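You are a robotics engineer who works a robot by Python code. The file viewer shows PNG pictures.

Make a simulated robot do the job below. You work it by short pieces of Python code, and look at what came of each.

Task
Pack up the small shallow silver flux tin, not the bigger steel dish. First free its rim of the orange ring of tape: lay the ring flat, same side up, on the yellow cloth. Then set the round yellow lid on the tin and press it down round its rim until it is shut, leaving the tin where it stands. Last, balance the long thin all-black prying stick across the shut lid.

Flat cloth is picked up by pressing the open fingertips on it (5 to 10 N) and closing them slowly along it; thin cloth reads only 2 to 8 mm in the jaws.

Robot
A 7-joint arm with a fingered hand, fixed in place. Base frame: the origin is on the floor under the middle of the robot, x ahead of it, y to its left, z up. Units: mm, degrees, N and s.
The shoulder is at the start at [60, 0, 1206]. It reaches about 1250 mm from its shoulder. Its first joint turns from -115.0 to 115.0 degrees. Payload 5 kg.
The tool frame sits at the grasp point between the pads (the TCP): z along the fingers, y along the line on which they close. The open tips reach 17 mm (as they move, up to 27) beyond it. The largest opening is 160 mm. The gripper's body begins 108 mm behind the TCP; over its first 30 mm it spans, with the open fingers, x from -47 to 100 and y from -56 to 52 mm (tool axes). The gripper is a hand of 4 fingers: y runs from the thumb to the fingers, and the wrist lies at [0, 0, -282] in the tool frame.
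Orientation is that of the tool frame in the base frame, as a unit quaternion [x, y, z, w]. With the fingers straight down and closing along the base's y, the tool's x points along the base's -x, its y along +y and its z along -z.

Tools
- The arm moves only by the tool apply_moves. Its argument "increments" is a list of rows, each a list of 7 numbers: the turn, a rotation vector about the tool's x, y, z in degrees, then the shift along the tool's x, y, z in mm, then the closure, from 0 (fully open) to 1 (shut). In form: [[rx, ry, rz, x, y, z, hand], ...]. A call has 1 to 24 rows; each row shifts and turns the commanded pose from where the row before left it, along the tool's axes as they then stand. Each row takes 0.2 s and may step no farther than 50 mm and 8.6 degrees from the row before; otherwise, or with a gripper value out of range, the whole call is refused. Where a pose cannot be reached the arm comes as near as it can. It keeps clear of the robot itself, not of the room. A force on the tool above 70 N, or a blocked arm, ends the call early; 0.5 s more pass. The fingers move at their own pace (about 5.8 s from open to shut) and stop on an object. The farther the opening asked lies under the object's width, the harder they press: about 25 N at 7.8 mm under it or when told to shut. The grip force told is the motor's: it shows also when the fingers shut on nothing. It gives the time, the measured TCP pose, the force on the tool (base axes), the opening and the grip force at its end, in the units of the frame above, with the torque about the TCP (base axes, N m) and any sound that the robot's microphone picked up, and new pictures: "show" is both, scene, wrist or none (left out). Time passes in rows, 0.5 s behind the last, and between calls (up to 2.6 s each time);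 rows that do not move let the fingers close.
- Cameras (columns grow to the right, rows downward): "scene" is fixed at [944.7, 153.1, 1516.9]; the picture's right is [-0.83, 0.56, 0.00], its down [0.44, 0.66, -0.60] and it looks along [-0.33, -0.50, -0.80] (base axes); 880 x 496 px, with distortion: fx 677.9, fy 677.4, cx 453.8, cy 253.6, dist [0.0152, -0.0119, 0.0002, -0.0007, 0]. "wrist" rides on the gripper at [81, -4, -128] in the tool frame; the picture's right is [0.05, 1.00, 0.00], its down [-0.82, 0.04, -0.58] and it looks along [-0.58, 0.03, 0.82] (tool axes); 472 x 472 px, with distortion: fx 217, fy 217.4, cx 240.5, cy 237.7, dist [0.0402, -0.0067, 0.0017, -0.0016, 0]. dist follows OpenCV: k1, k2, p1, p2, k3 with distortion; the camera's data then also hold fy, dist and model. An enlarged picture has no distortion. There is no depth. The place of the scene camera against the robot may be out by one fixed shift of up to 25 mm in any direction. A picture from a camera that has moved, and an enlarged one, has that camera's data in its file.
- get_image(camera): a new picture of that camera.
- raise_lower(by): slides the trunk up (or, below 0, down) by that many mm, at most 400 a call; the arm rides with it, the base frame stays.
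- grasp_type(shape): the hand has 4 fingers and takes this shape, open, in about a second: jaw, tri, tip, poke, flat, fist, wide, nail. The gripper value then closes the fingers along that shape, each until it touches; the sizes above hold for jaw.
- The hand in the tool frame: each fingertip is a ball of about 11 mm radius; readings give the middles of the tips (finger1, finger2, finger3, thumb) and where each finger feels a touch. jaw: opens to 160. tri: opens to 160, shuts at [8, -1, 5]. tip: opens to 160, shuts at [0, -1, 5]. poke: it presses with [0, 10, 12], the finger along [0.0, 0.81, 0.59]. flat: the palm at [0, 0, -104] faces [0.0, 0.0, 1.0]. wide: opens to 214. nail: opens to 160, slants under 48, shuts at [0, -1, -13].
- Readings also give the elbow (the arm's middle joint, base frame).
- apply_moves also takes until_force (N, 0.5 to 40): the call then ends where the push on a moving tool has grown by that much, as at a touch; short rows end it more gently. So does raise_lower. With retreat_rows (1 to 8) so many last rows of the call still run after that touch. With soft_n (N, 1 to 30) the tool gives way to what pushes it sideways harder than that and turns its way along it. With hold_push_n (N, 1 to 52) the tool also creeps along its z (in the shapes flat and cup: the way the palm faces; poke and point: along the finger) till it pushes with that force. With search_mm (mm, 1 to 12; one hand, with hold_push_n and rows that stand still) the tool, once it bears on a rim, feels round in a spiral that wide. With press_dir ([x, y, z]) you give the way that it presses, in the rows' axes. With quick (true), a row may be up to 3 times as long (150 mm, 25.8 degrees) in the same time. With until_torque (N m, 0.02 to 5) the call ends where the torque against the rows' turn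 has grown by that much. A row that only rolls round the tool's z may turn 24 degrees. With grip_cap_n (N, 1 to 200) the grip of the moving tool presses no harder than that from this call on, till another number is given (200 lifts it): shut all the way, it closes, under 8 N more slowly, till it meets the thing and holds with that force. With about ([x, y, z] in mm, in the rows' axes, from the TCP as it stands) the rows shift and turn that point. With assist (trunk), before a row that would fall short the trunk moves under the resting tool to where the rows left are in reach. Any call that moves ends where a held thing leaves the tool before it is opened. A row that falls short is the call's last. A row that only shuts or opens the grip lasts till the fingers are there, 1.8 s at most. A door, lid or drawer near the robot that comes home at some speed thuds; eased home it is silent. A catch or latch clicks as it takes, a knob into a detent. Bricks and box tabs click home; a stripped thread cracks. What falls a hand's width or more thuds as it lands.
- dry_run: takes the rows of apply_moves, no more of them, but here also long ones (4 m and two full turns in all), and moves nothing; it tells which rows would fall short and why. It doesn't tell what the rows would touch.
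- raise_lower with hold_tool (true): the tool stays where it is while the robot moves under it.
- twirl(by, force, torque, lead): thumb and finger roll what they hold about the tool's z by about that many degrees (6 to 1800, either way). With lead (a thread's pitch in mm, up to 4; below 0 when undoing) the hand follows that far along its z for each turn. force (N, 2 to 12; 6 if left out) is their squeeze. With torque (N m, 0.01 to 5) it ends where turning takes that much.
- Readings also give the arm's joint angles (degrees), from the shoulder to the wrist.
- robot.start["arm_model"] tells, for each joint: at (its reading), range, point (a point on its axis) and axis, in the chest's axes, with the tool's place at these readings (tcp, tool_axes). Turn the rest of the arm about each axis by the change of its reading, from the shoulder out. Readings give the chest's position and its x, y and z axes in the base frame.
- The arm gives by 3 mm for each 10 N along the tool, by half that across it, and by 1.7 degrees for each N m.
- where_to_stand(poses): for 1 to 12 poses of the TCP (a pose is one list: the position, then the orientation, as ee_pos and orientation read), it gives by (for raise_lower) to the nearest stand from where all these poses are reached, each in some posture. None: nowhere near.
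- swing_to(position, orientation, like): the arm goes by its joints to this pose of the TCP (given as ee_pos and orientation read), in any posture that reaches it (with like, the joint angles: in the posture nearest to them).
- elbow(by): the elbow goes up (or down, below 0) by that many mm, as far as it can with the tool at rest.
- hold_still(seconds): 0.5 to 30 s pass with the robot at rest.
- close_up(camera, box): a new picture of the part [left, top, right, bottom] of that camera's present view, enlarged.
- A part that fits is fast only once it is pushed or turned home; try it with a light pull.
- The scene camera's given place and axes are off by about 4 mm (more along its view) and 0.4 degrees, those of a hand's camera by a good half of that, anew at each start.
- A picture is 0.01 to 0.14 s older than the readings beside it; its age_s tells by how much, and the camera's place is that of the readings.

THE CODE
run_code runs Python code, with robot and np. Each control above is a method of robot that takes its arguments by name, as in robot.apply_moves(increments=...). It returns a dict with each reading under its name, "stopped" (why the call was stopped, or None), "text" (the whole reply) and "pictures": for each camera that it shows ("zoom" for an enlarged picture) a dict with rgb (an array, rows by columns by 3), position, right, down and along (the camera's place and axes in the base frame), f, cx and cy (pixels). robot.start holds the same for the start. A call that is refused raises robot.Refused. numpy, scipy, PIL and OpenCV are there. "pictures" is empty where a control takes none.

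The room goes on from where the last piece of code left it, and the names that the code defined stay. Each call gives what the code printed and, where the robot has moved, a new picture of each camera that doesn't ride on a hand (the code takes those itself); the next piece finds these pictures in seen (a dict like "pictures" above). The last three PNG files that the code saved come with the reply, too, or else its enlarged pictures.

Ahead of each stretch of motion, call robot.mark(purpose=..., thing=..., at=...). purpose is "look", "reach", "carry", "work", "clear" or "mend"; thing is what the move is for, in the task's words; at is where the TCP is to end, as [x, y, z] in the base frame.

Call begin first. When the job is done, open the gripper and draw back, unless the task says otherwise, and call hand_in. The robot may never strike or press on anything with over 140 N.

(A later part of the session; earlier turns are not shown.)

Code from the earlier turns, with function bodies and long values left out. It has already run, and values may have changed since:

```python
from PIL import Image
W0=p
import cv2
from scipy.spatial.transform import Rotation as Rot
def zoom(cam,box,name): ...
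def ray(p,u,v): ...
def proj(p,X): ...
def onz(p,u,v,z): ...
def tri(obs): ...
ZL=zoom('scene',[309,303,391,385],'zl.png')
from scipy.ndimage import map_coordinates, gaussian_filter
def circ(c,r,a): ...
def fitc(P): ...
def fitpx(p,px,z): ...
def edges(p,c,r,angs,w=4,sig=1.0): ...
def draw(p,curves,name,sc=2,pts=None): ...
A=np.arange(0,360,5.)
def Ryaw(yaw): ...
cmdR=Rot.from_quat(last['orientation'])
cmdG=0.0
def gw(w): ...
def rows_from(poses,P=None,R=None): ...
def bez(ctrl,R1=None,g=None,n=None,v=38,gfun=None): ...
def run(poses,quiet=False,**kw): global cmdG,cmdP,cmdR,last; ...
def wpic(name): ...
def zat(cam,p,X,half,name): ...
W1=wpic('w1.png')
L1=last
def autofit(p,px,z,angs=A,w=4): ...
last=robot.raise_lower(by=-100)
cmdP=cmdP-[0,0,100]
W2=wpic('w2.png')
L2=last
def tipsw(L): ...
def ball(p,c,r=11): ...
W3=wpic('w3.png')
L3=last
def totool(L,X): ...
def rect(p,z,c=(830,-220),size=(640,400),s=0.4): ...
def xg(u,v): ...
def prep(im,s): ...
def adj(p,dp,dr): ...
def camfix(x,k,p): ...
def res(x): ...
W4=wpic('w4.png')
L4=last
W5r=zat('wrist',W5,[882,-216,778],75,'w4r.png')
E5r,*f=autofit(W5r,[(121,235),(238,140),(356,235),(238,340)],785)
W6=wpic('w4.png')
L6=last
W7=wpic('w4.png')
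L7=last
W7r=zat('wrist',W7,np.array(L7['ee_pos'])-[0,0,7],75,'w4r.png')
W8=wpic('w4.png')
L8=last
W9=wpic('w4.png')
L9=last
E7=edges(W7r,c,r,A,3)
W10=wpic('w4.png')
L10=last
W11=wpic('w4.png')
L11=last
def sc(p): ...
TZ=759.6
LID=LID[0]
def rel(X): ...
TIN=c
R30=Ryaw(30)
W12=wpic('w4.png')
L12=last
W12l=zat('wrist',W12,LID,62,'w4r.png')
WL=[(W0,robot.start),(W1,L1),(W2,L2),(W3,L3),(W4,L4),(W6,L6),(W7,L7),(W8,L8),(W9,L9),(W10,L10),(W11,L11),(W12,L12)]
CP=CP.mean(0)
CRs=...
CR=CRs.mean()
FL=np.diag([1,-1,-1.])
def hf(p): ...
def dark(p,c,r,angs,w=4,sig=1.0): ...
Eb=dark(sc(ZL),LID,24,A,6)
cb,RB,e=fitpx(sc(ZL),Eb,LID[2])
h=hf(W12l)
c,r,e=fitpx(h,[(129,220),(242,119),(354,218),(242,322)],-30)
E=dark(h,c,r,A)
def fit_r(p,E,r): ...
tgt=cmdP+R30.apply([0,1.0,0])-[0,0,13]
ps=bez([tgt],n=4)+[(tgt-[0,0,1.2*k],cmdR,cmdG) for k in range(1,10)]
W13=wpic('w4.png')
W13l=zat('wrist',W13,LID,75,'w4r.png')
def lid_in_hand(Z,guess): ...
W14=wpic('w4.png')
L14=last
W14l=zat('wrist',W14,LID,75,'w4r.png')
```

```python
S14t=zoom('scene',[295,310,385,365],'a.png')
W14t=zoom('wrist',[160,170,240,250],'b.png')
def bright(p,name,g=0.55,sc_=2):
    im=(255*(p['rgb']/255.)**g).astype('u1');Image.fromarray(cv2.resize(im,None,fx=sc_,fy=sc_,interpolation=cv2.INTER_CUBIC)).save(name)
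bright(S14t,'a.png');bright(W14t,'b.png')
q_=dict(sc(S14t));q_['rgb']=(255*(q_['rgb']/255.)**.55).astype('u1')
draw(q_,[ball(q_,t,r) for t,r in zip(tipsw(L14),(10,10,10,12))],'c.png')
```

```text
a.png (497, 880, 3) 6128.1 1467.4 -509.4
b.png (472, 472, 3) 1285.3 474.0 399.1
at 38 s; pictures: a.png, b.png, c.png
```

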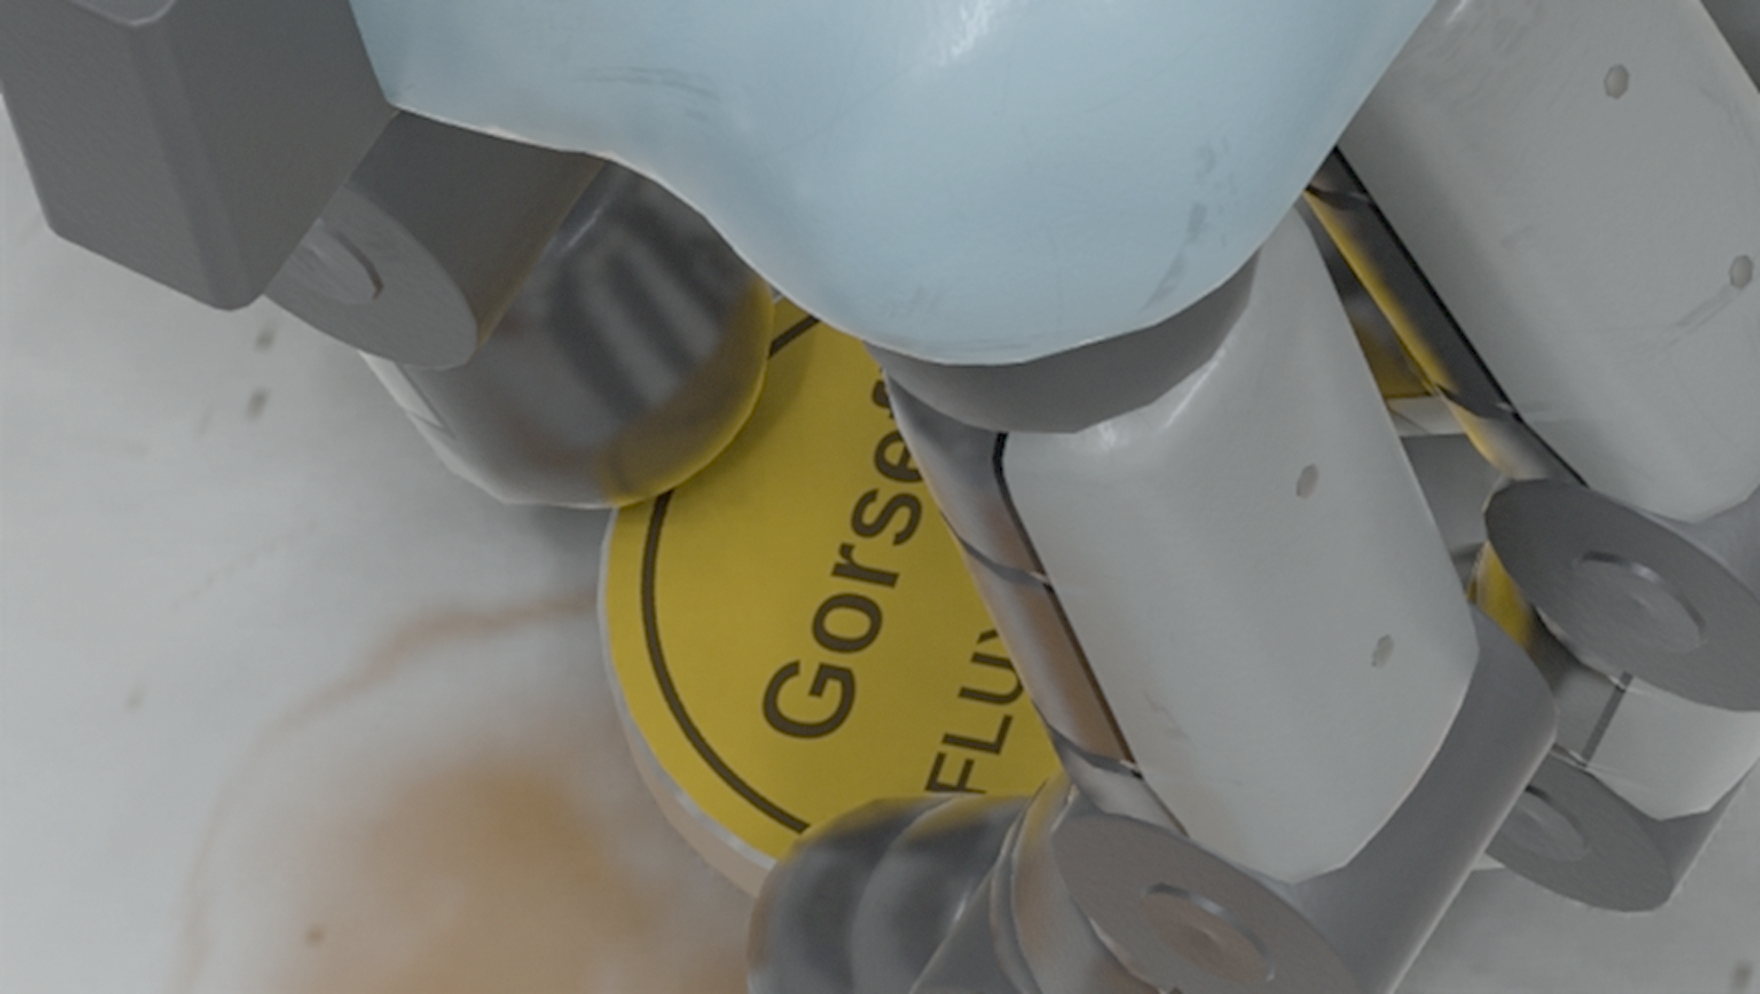

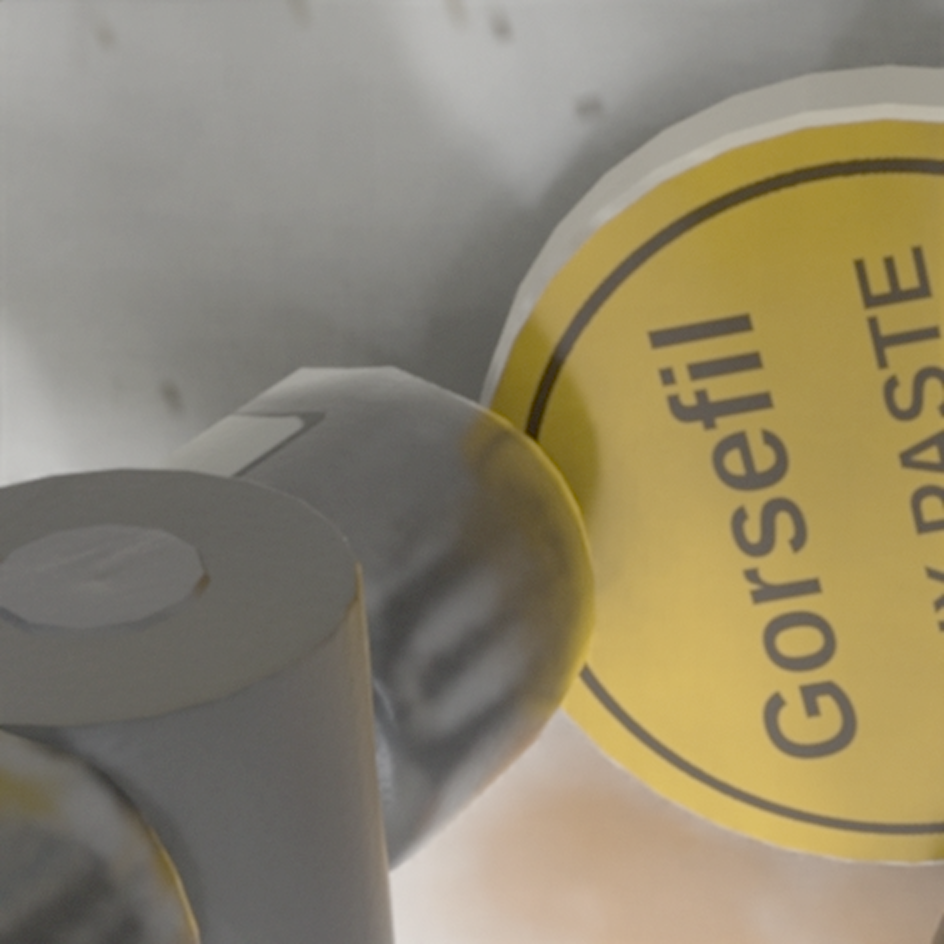

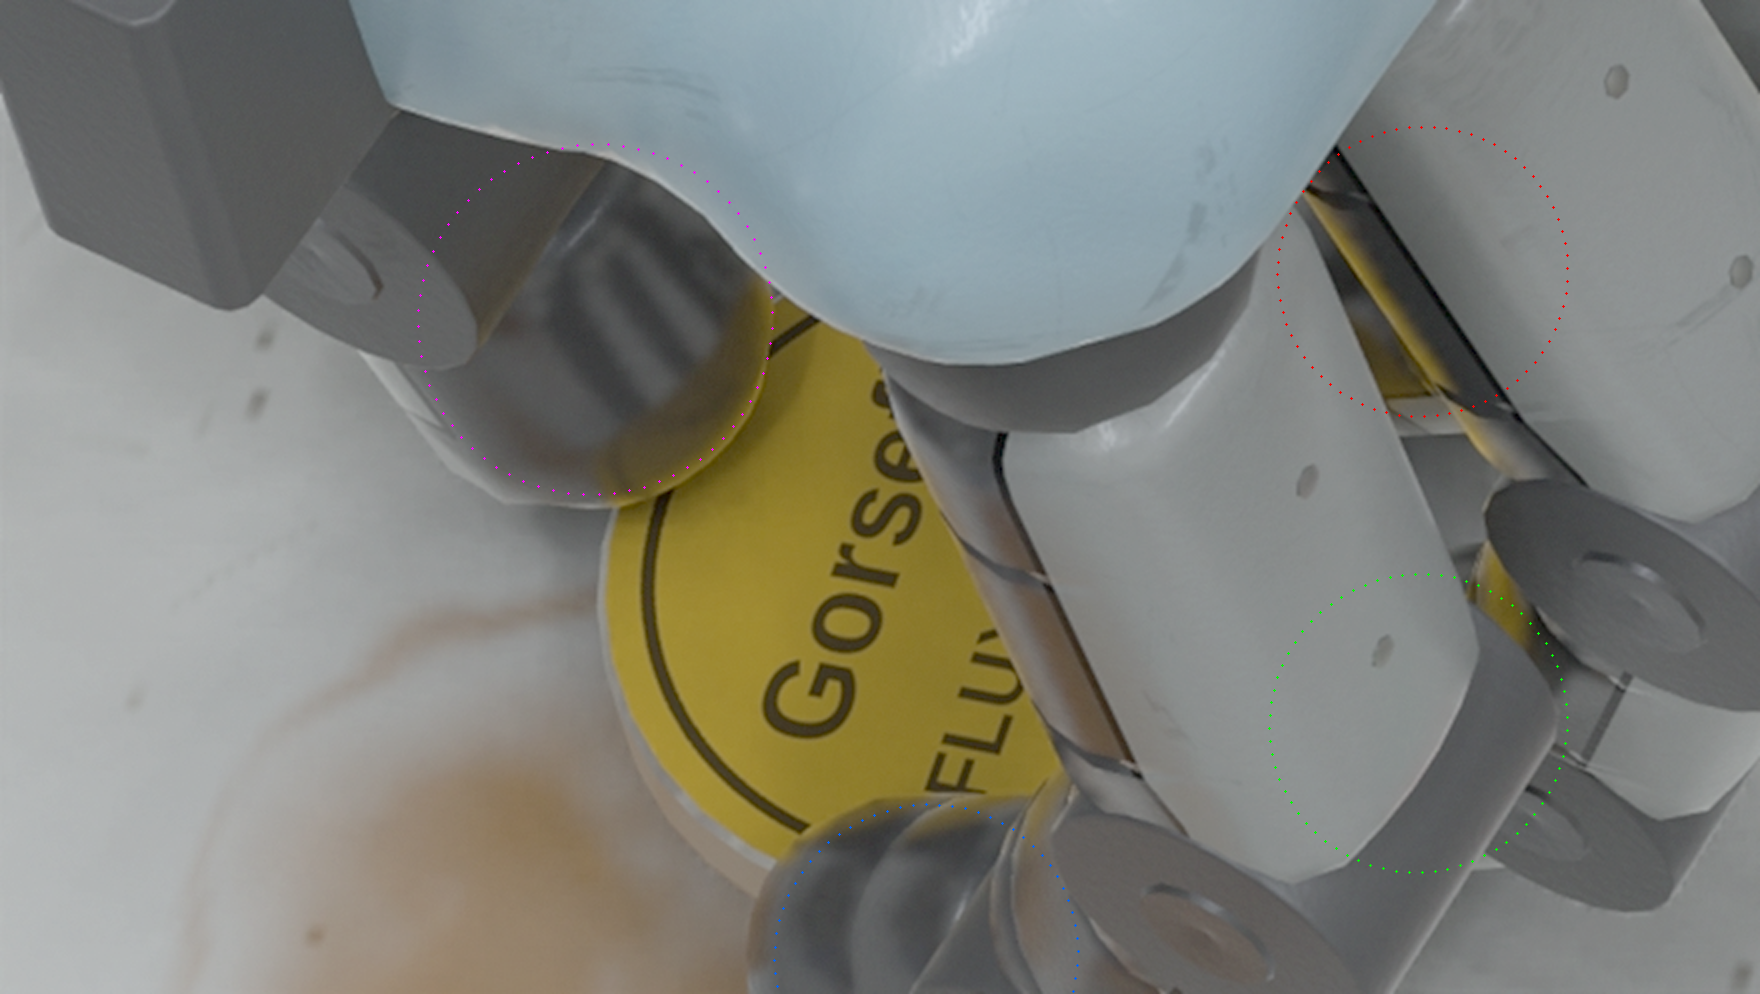

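```python
R14=Rot.from_quat(L14['orientation'])
def tray(p,u,v,mirror=False):
    o,r=ray(p,u,v);o=totool(L14,o);r=R14.inv().apply(r)
    if mirror:o=o*[-1,1,1];r=r*[-1,1,1]
    return o,r
def inter(rs):
    Am=sum(np.eye(3)-np.outer(r,r) for o,r in rs);b=sum((np.eye(3)-np.outer(r,r))@o for o,r in rs);X=np.linalg.solve(Am,b)
    return X,[round(float(np.linalg.norm(np.cross(X-o,r))),2) for o,r in rs]
# lid now, from visible arcs
h=hf(W14l);angs=np.r_[np.arange(-10,65,4.),np.arange(125,178,4.),np.arange(285,295,3.)]
c,r,e=fitpx(h,[(225,127),(160,150),(133,185),(170,288),(230,305),(322,205)],-14.3)
E=dark(h,c,r,angs,4);lw=fit_r(h,E,RB);print('lid wrist',lw)
s_=sc(S14t);ls=fitpx(s_,[(331,250),(324,290),(333,340),(360,385),(398,412),(400,165)],TZ+7.3);print('lid scene',ls,totool(L14,ls[0]))
for nm,pts in dict(wr=[(303,368),(393,368),(480,405),(560,470),(594,590),(560,710)]).items():
    for u,v in pts:
        o,r=ray(hf(W14t),u/2,v/2);o=FL@o;r=FL@r
        print(nm,(u,v),[np.round(o+r*(x_-o[0])/r[0],1) for x_ in (0,4,8)])
for u,v in [(445,465),(505,500),(590,507),(700,470),(770,340)]:
    o,r=tray(s_,u/2,v/2);print('sc',(u,v),[np.round(o+r*(x_-o[0])/r[0],1) for x_ in (0,-4,-8)])
print(robot.hold_still(seconds=1)['text'])
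```

```text
lid wrist (array([  0.61,   3.22, -15.15]), np.float64(23.7845123151612), np.float64(0.014187653093457289))
lid scene (array([ 816.02, -279.98,  766.9 ]), np.float64(23.598012619124663), np.float64(0.07593799431659504)) [ 0.38 -4.29 11.69]
wr (303, 368) [array([  0. , -44.8,  34.3]), array([  4. , -42.8,  26.3]), array([  8. , -40.8,  18.2])]
wr (393, 368) [array([  0. , -38.7,  35. ]), array([  4. , -37. ,  26.9]), array([  8. , -35.3,  18.8])]
wr (480, 405) [array([  0., -32.,  30.]), array([  4. , -30.6,  22.1]), array([  8. , -29.2,  14.3])]
wr (560, 470) [array([  0. , -25.5,  21.3]), array([  4. , -24.5,  13.9]), array([  8. , -23.4,   6.5])]
wr (594, 590) [array([  0. , -21.6,   6.3]), array([  4. , -20.8,  -0.3]), array([  8. , -19.9,  -7. ])]
wr (560, 710) [array([  0. , -22.1,  -6.9]), array([  4. , -21.2, -12.9]), array([  8. , -20.3, -18.9])]
sc (445, 465) [array([  0. , -53.5,  36.2]), array([ -4. , -49. ,  26.6]), array([ -8. , -44.6,  17. ])]
sc (505, 500) [array([  0. , -48.7,  37.4]), array([ -4. , -44.2,  27.8]), array([ -8. , -39.8,  18.2])]
sc (590, 507) [array([  0. , -40.5,  32.1]), array([ -4. , -36.2,  22.6]), array([ -8. , -31.9,  13. ])]
sc (700, 470) [array([  0. , -28.9,  18. ]), array([ -4. , -24.7,   8.7]), array([ -8. , -20.6,  -0.7])]
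sc (770, 340) [array([  0., -19.,  -7.]), array([ -4. , -15. , -16.1]), array([ -8. , -10.9, -25.1])]
t: 38.6
ee_pos: [814.2, -276.1, 778.6]
orientation: [-0.259, 0.966, 0.001, 0.0]
force: [-0.1, 0.5, 3.1]
mean force: [-0.15, 0.51, 3.2]
moment: [-0.02, 0.0, 0.01]
gripper_width: 31.5
grasp_force: 4.6
shape: jaw
fingertips: [[30.5, 12.8, 5.9], [-0.2, 30.6, 6.0], [-30.2, 10.3, 5.5], [0.2, -34.9, 2.3]]
touch: [[23.8, 11.2, 15.0], -, [-24.2, 6.9, 16.3], [0.7, -30.0, 12.8]]
joint angles: [37.4, 60.2, 29.6, 77.3, -33.3, 51.2, -119.2]
elbow: [431.2, -257.5, 1322.3]
trunk travel left (down, up): [-461.0, 529.0]
chest position: [-1.5, 0.5, 1106.0]
chest axes: [[1.0, 0.0, 0.0001], [0.0, 1.0, 0.0], [-0.0001, 0.0, 1.0]]
at 39 s; pictures: scene
```

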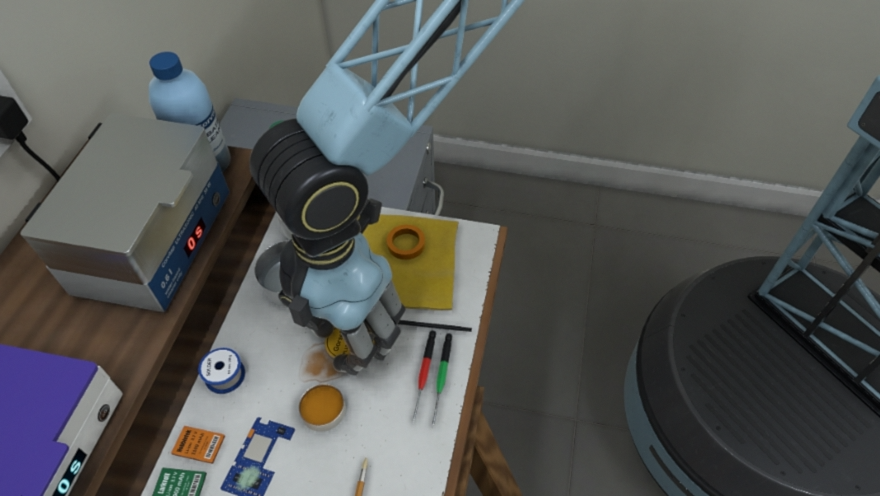

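```python
RG=R30*Rot.from_euler('x',-3.5,degrees=True)
tgt=cmdP+R30.apply([0.4,-5.2,0])+[0,0,1.5]
robot.mark(purpose='mend',thing='round yellow lid',at=[float(v) for v in tgt])
g=gw(58)
ps=[(cmdP+[0,0,0.5],cmdR,g)]*8+bez([tgt],RG,g,n=3)
run(ps)
run([(cmdP-[0,0,0.7*k],cmdR,cmdG) for k in range(1,10)],until_force=2.5)
W15=wpic('w4.png');L15=last
W15l=zat('wrist',W15,LID,75,'w4r.png')
S15t=zoom('scene',[295,310,385,365],'a.png');bright(S15t,'a.png',sc_=1)
```

```text
t: 42.2
ee_pos: [816.2, -279.4, 781.8]
orientation: [-0.258, 0.965, 0.031, -0.008]
force: [-0.1, 0.3, 0.7]
moment: [-0.05, -0.01, -0.02]
gripper_width: 58.0
grasp_force: 0.0
shape: jaw
fingertips: [[29.8, 38.4, 6.2], [0.4, 40.2, 6.2], [-30.1, 39.2, 5.6], [-0.1, -41.2, 3.9]]
touch: [-, -, -, [0.5, -46.5, 17.2]]
joint angles: [38.6, 62.2, 31.3, 73.5, -31.1, 55.6, -122.5]
elbow: [432.9, -269.8, 1307.7]
joints allow a turn about the tool's z of: [340.0, -60.0]
trunk travel left (down, up): [-461.0, 529.0]
chest position: [-1.2, 0.2, 1106.1]
chest axes: [[1.0, 0.0001, -0.0002], [-0.0001, 1.0, 0.0003], [0.0002, -0.0003, 1.0]]
cmd [ 816.85 -280.1   779.5 ] meas [816.2, -279.4, 781.8] rot err [-0.17 -0.04  0.06] stopped None
t: 43.4
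ee_pos: [816.3, -279.4, 781.7]
orientation: [-0.259, 0.965, 0.028, -0.009]
force: [-0.9, -0.2, 1.1]
moment: [-0.03, -0.03, 0.02]
gripper_width: 58.1
grasp_force: 0.1
shape: jaw
fingertips: [[29.8, 38.4, 6.2], [0.4, 40.2, 6.2], [-30.1, 39.2, 5.6], [-0.1, -41.2, 3.9]]
touch: [-, -, -, [-0.6, -45.4, 18.5]]
joint angles: [38.6, 62.2, 31.3, 73.4, -31.1, 55.6, -122.5]
elbow: [433.1, -268.2, 1305.4]
joints allow a turn about the tool's z of: [340.0, -60.0]
trunk travel left (down, up): [-461.0, 529.0]
chest position: [-1.3, 0.4, 1106.0]
chest axes: [[1.0, 0.0, -0.0001], [0.0, 1.0, 0.0001], [0.0001, -0.0001, 1.0]]
stopped in row 3: the force on the tool changed by as much as was asked; the commanded pose now lies on the row's line, as far along as the tool got
cmd [ 816.3 -279.4  781.7] meas [816.3, -279.4, 781.7] rot err [ 0.13  0.17 -0.04] stopped stopped in row 3: the force on the tool changed by as much as was asked; the commanded pose now lies on the row's line, as far along as the tool got
w4r.png (472, 472, 3) 685.8 218.4 300.7
a.png (497, 880, 3) 6128.1 1467.4 -509.4
at 43 s; pictures: scene, w4.png, w4r.png, a.png
```

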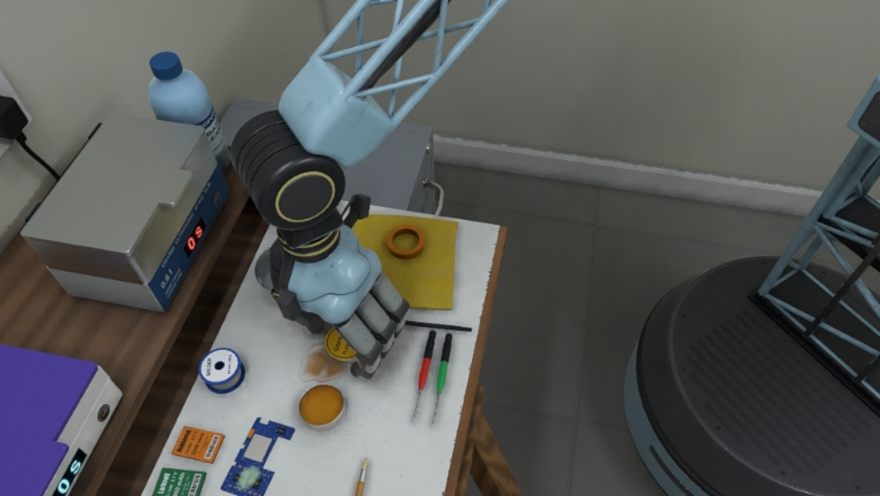

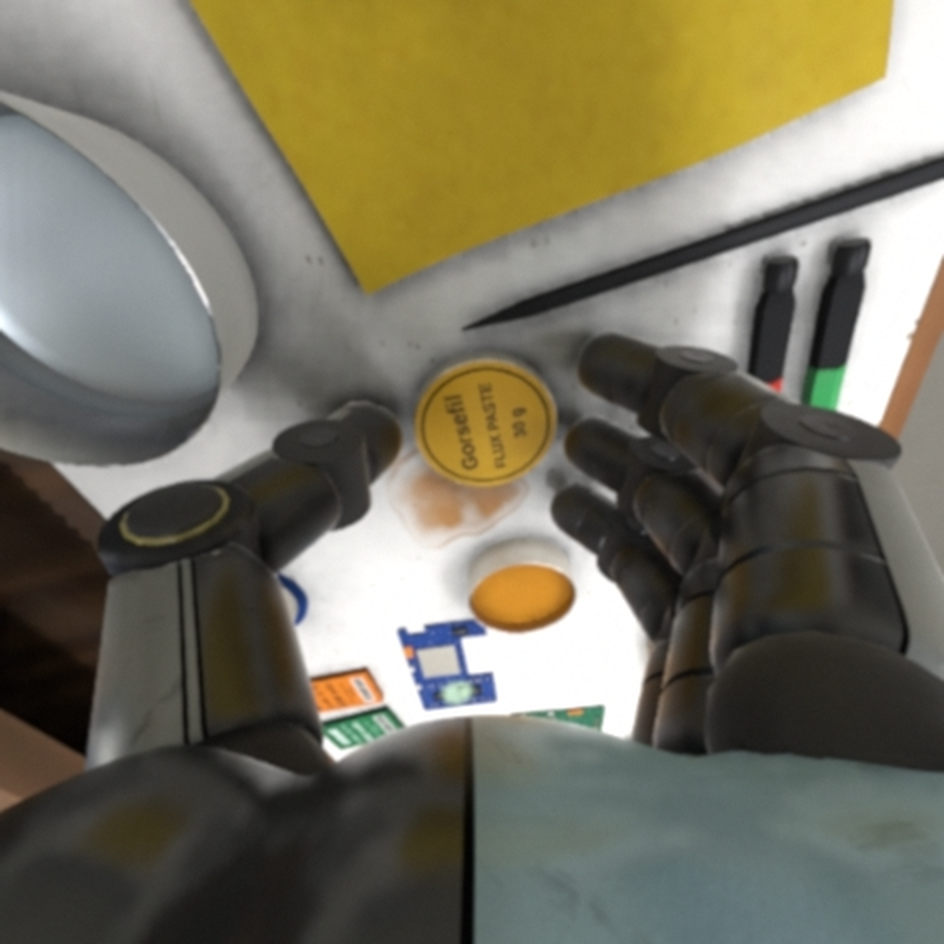

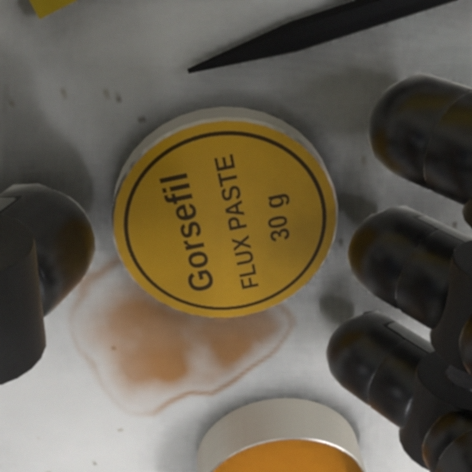

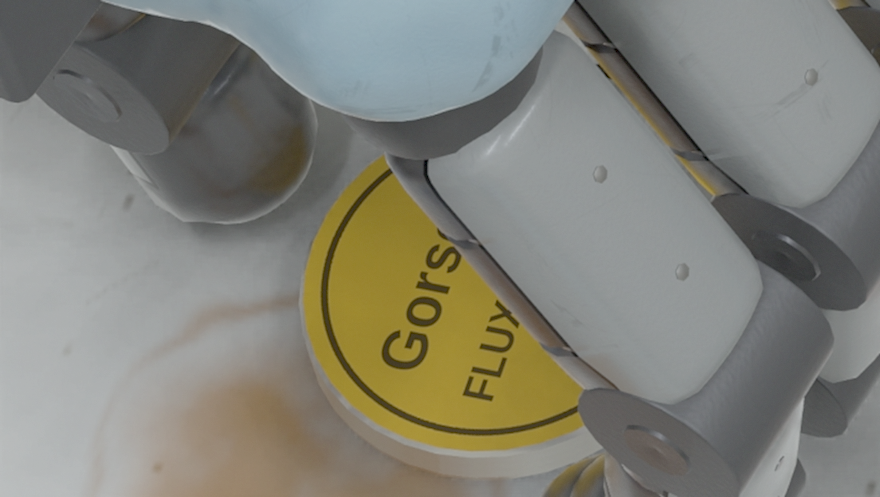

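```python
c,r,e=fitpx(W15l,[(225,133),(126,222),(325,220),(225,309)],764);E=dark(W15l,c,r,A);print(fit_r(W15l,E,RB))
LID2=np.array([816.0,-280.0,766.9])
tgt=np.array([LID2[0],LID2[1],828.])
robot.mark(purpose='mend',thing='round yellow lid',at=[float(v) for v in tgt])
run(bez([tgt],R30,n=5),quiet=True)
last=robot.grasp_type(shape='nail');print(last['text']);cmdG=0.
W16=wpic('w4.png')
```

```text
(array([ 814.29, -279.74,  766.3 ]), np.float64(23.78451231517621), np.float64(0.02034519251244027))
cmd [ 816. -280.  828.] meas [816.2, -282.2, 826.4] rot err [ 0.11  0.03 -0.02] stopped None
t: 45.6
ee_pos: [816.4, -282.1, 826.1]
orientation: [-0.259, 0.966, 0.0, 0.0]
force: [-0.3, -0.9, -0.2]
moment: [0.0, -0.01, 0.01]
gripper_width: 160.2
grasp_force: 0.1
shape: nail
fingertips: [[29.7, 122.1, -12.0], [0.0, 90.2, 7.2], [-29.5, 122.0, -12.6], [0.4, -87.9, 6.1]]
joint angles: [38.2, 57.3, 30.8, 76.7, -31.9, 54.6, -120.5]
elbow: [419.3, -253.5, 1343.8]
trunk travel left (down, up): [-461.0, 529.0]
chest position: [-1.3, 0.4, 1106.0]
chest axes: [[1.0, 0.0, -0.0001], [0.0, 1.0, 0.0001], [0.0001, -0.0001, 1.0]]
at 46 s; pictures: scene, w4.png
```

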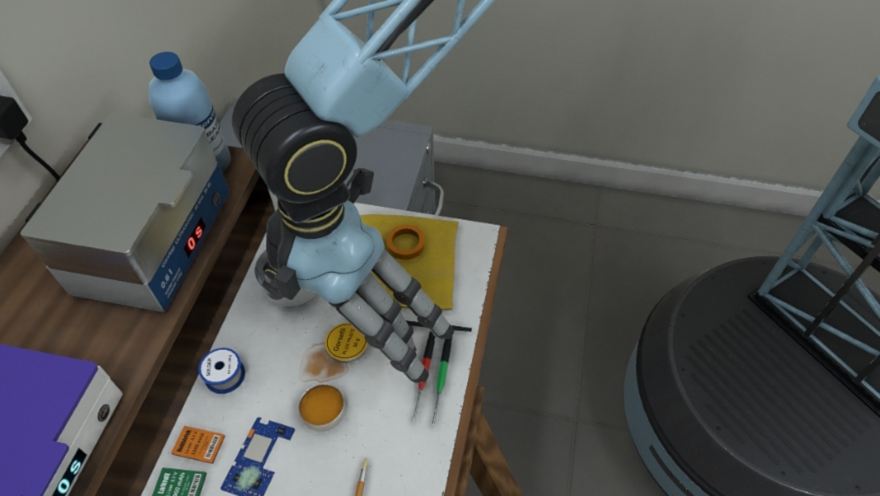

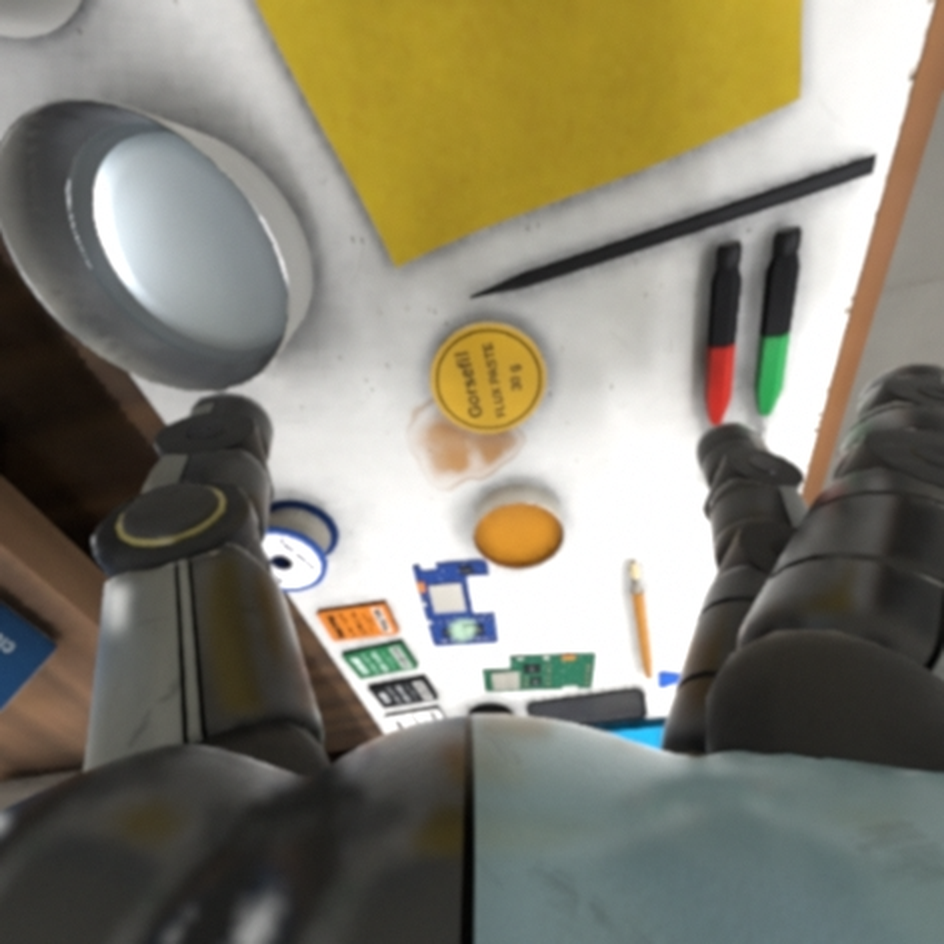

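```python
L16=last
tgt=np.array([LID2[0],LID2[1]+1.5,792.])
robot.mark(purpose='reach',thing='round yellow lid',at=[816,-280,765])
g=gw(57)
ps=[(cmdP,cmdR,g)]*7+bez([tgt],g=g,n=13)
run(ps)
W17=wpic('w4.png');L17=last
W17l=zoom('wrist',[130,110,360,340],'w4r.png')
S17t=zoom('scene',[285,285,425,395],'a.png');bright(S17t,'a.png',sc_=2);bright(W17l,'w4r.png')
```

```text
t: 51.7
ee_pos: [816.4, -280.6, 792.2]
orientation: [-0.259, 0.966, 0.0, 0.0]
force: [0.4, 0.5, 0.0]
moment: [0.03, 0.02, 0.05]
gripper_width: 56.7
grasp_force: 0.2
shape: nail
fingertips: [[29.7, 122.1, -12.0], [0.1, 38.9, -5.3], [-30.2, 124.1, -14.8], [0.4, -41.3, -7.4]]
joint angles: [37.5, 59.6, 29.7, 76.6, -32.7, 52.3, -119.9]
elbow: [427.5, -259.2, 1326.5]
joints allow a turn about the tool's z of: [350.0, -60.0]
trunk travel left (down, up): [-461.0, 529.0]
chest position: [-1.3, 0.3, 1106.0]
chest axes: [[1.0, 0.0, -0.0001], [0.0, 1.0, 0.0002], [0.0001, -0.0002, 1.0]]
cmd [ 816.  -278.5  792. ] meas [816.4, -280.6, 792.2] rot err [-0.    0.   -0.02] stopped None
w4r.png (472, 472, 3) 449.9 226.3 262.0
a.png (497, 880, 3) 3064.1 885.8 -141.7
at 52 s; pictures: scene, w4.png, a.png, w4r.png
```

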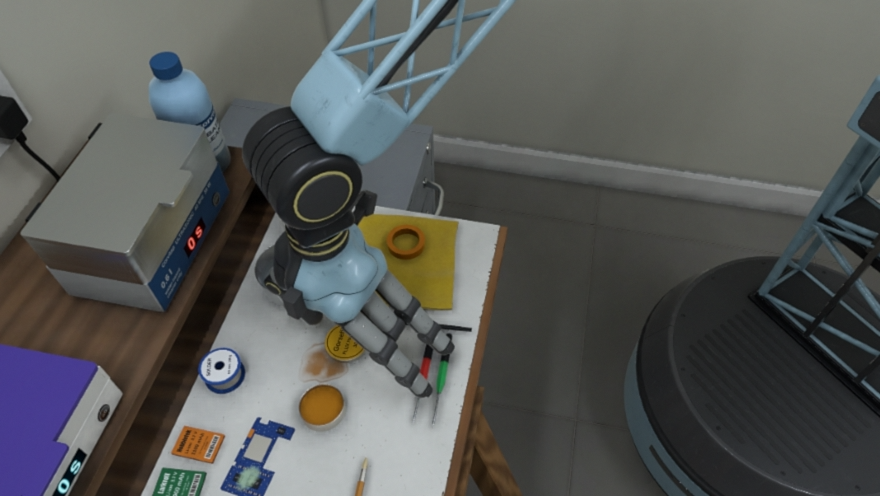

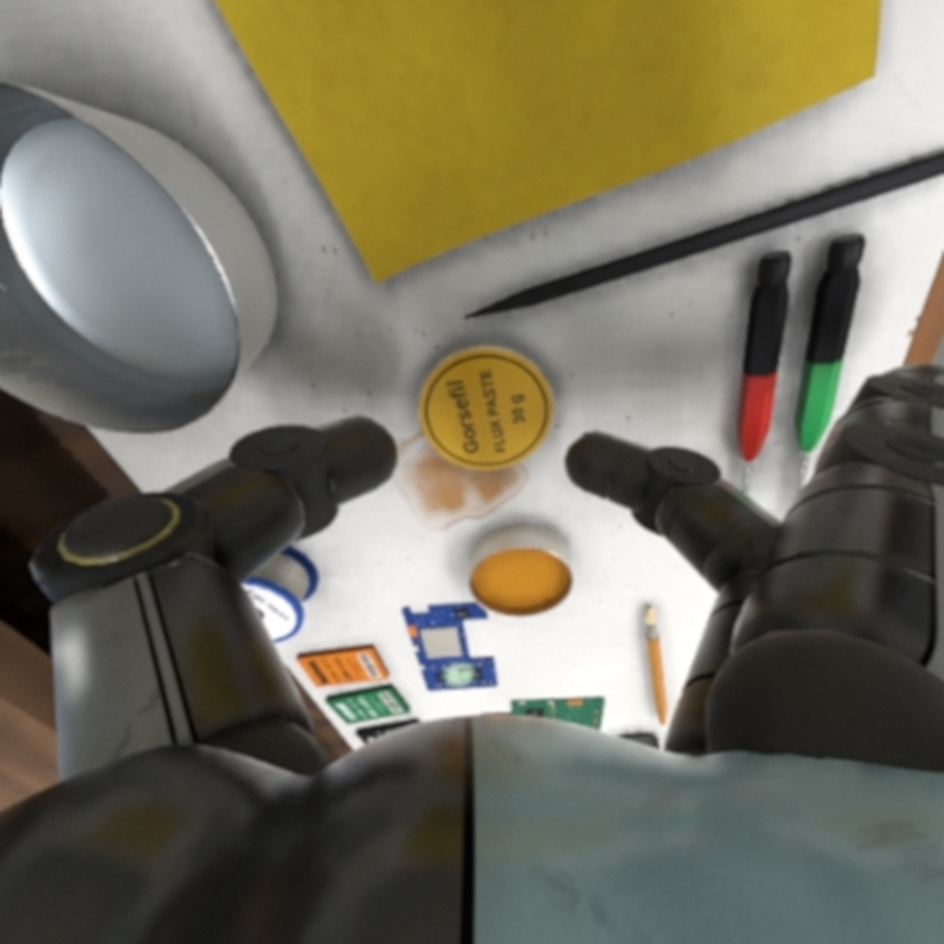

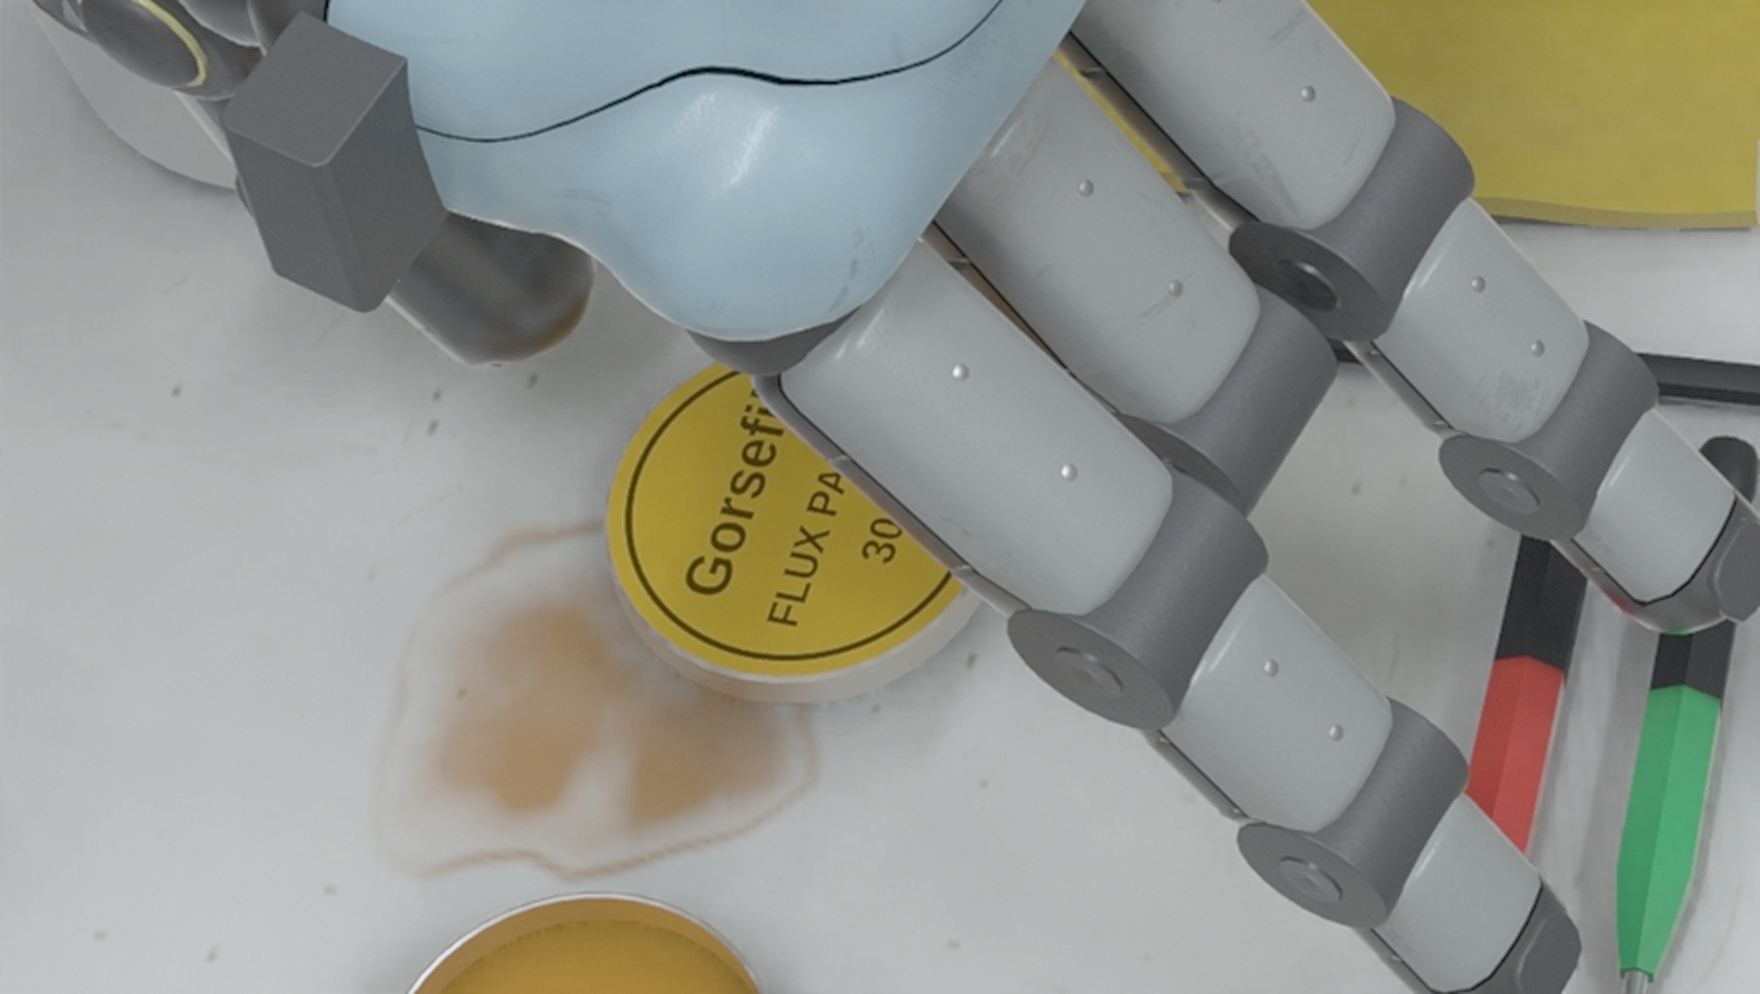

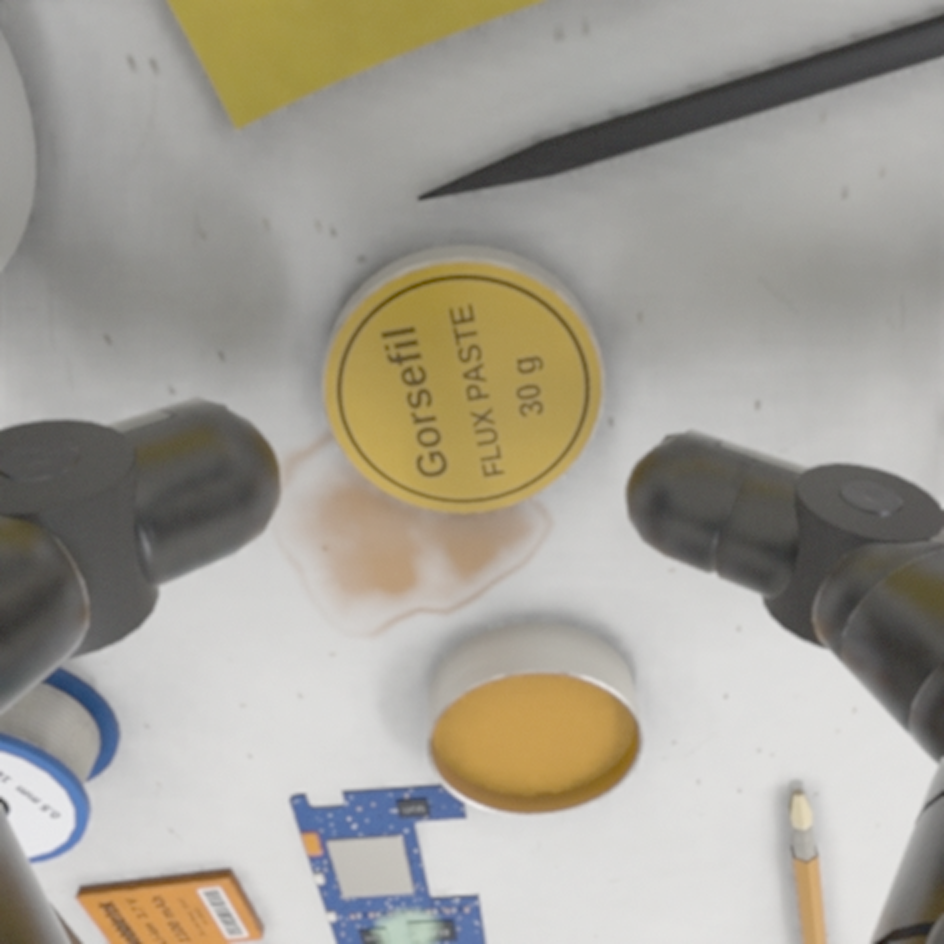

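```python
h=hf(W17l);c,r,e=fitpx(h,[(232,138),(170,193),(294,193),(232,250)],-27);E=dark(h,c,r,A,3);print(fit_r(h,E,RB),fit_r(W17l,E,RB))
RL=Ryaw(-16)
tgt=np.array([LID2[0],LID2[1]+1.5,778.])
robot.mark(purpose='reach',thing='round yellow lid',at=[816,-280,762])
run(bez([tgt],RL,gw(52),n=10))
W18=wpic('w4.png');L18=last
W18l=zoom('wrist',[165,135,315,285],'w4r.png')
print(lid_in_hand(W18l,[0,-1,-14])[0])
S18t=zoom('scene',[250,265,450,455],'a.png');bright(S18t,'a.png',sc_=2);bright(W18l,'w4r.png')
```

```text
(array([  0.83,  -1.68, -27.26]), np.float64(23.784512315161212), np.float64(0.02391620384065818)) (array([ 814.72, -281.41,  764.52]), np.float64(23.784512315159386), np.float64(0.021474275877886282))
t: 53.9
ee_pos: [815.8, -280.1, 778.1]
orientation: [0.139, 0.99, 0.002, 0.001]
force: [-0.7, 0.2, -0.6]
moment: [0.01, -0.02, 0.0]
gripper_width: 51.8
grasp_force: 0.1
shape: nail
fingertips: [[29.7, 122.1, -12.0], [-0.7, 36.0, -9.8], [-29.3, 125.5, -15.8], [-0.1, -39.3, -10.4]]
joint angles: [31.8, 58.4, 19.5, 76.6, -21.9, 48.7, -80.5]
elbow: [445.7, -223.0, 1332.0]
joints allow a turn about the tool's z of: [300.0, -110.0]
trunk travel left (down, up): [-461.0, 529.0]
chest position: [-1.3, 0.4, 1106.0]
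chest axes: [[1.0, 0.0, -0.0001], [0.0, 1.0, 0.0], [0.0001, 0.0, 1.0]]
cmd [ 816.  -278.5  778. ] meas [815.8, -280.1, 778.1] rot err [-0.24 -0.08 -0.02] stopped None
w4r.png (472, 472, 3) 686.2 237.0 322.6
(array([  0.9 ,   0.15, -13.13]), np.float64(23.784512315161226), np.float64(0.015858862431658315))
a.png (497, 880, 3) 1775.5 711.2 -29.8
at 54 s; pictures: scene, w4.png, a.png, w4r.png
```

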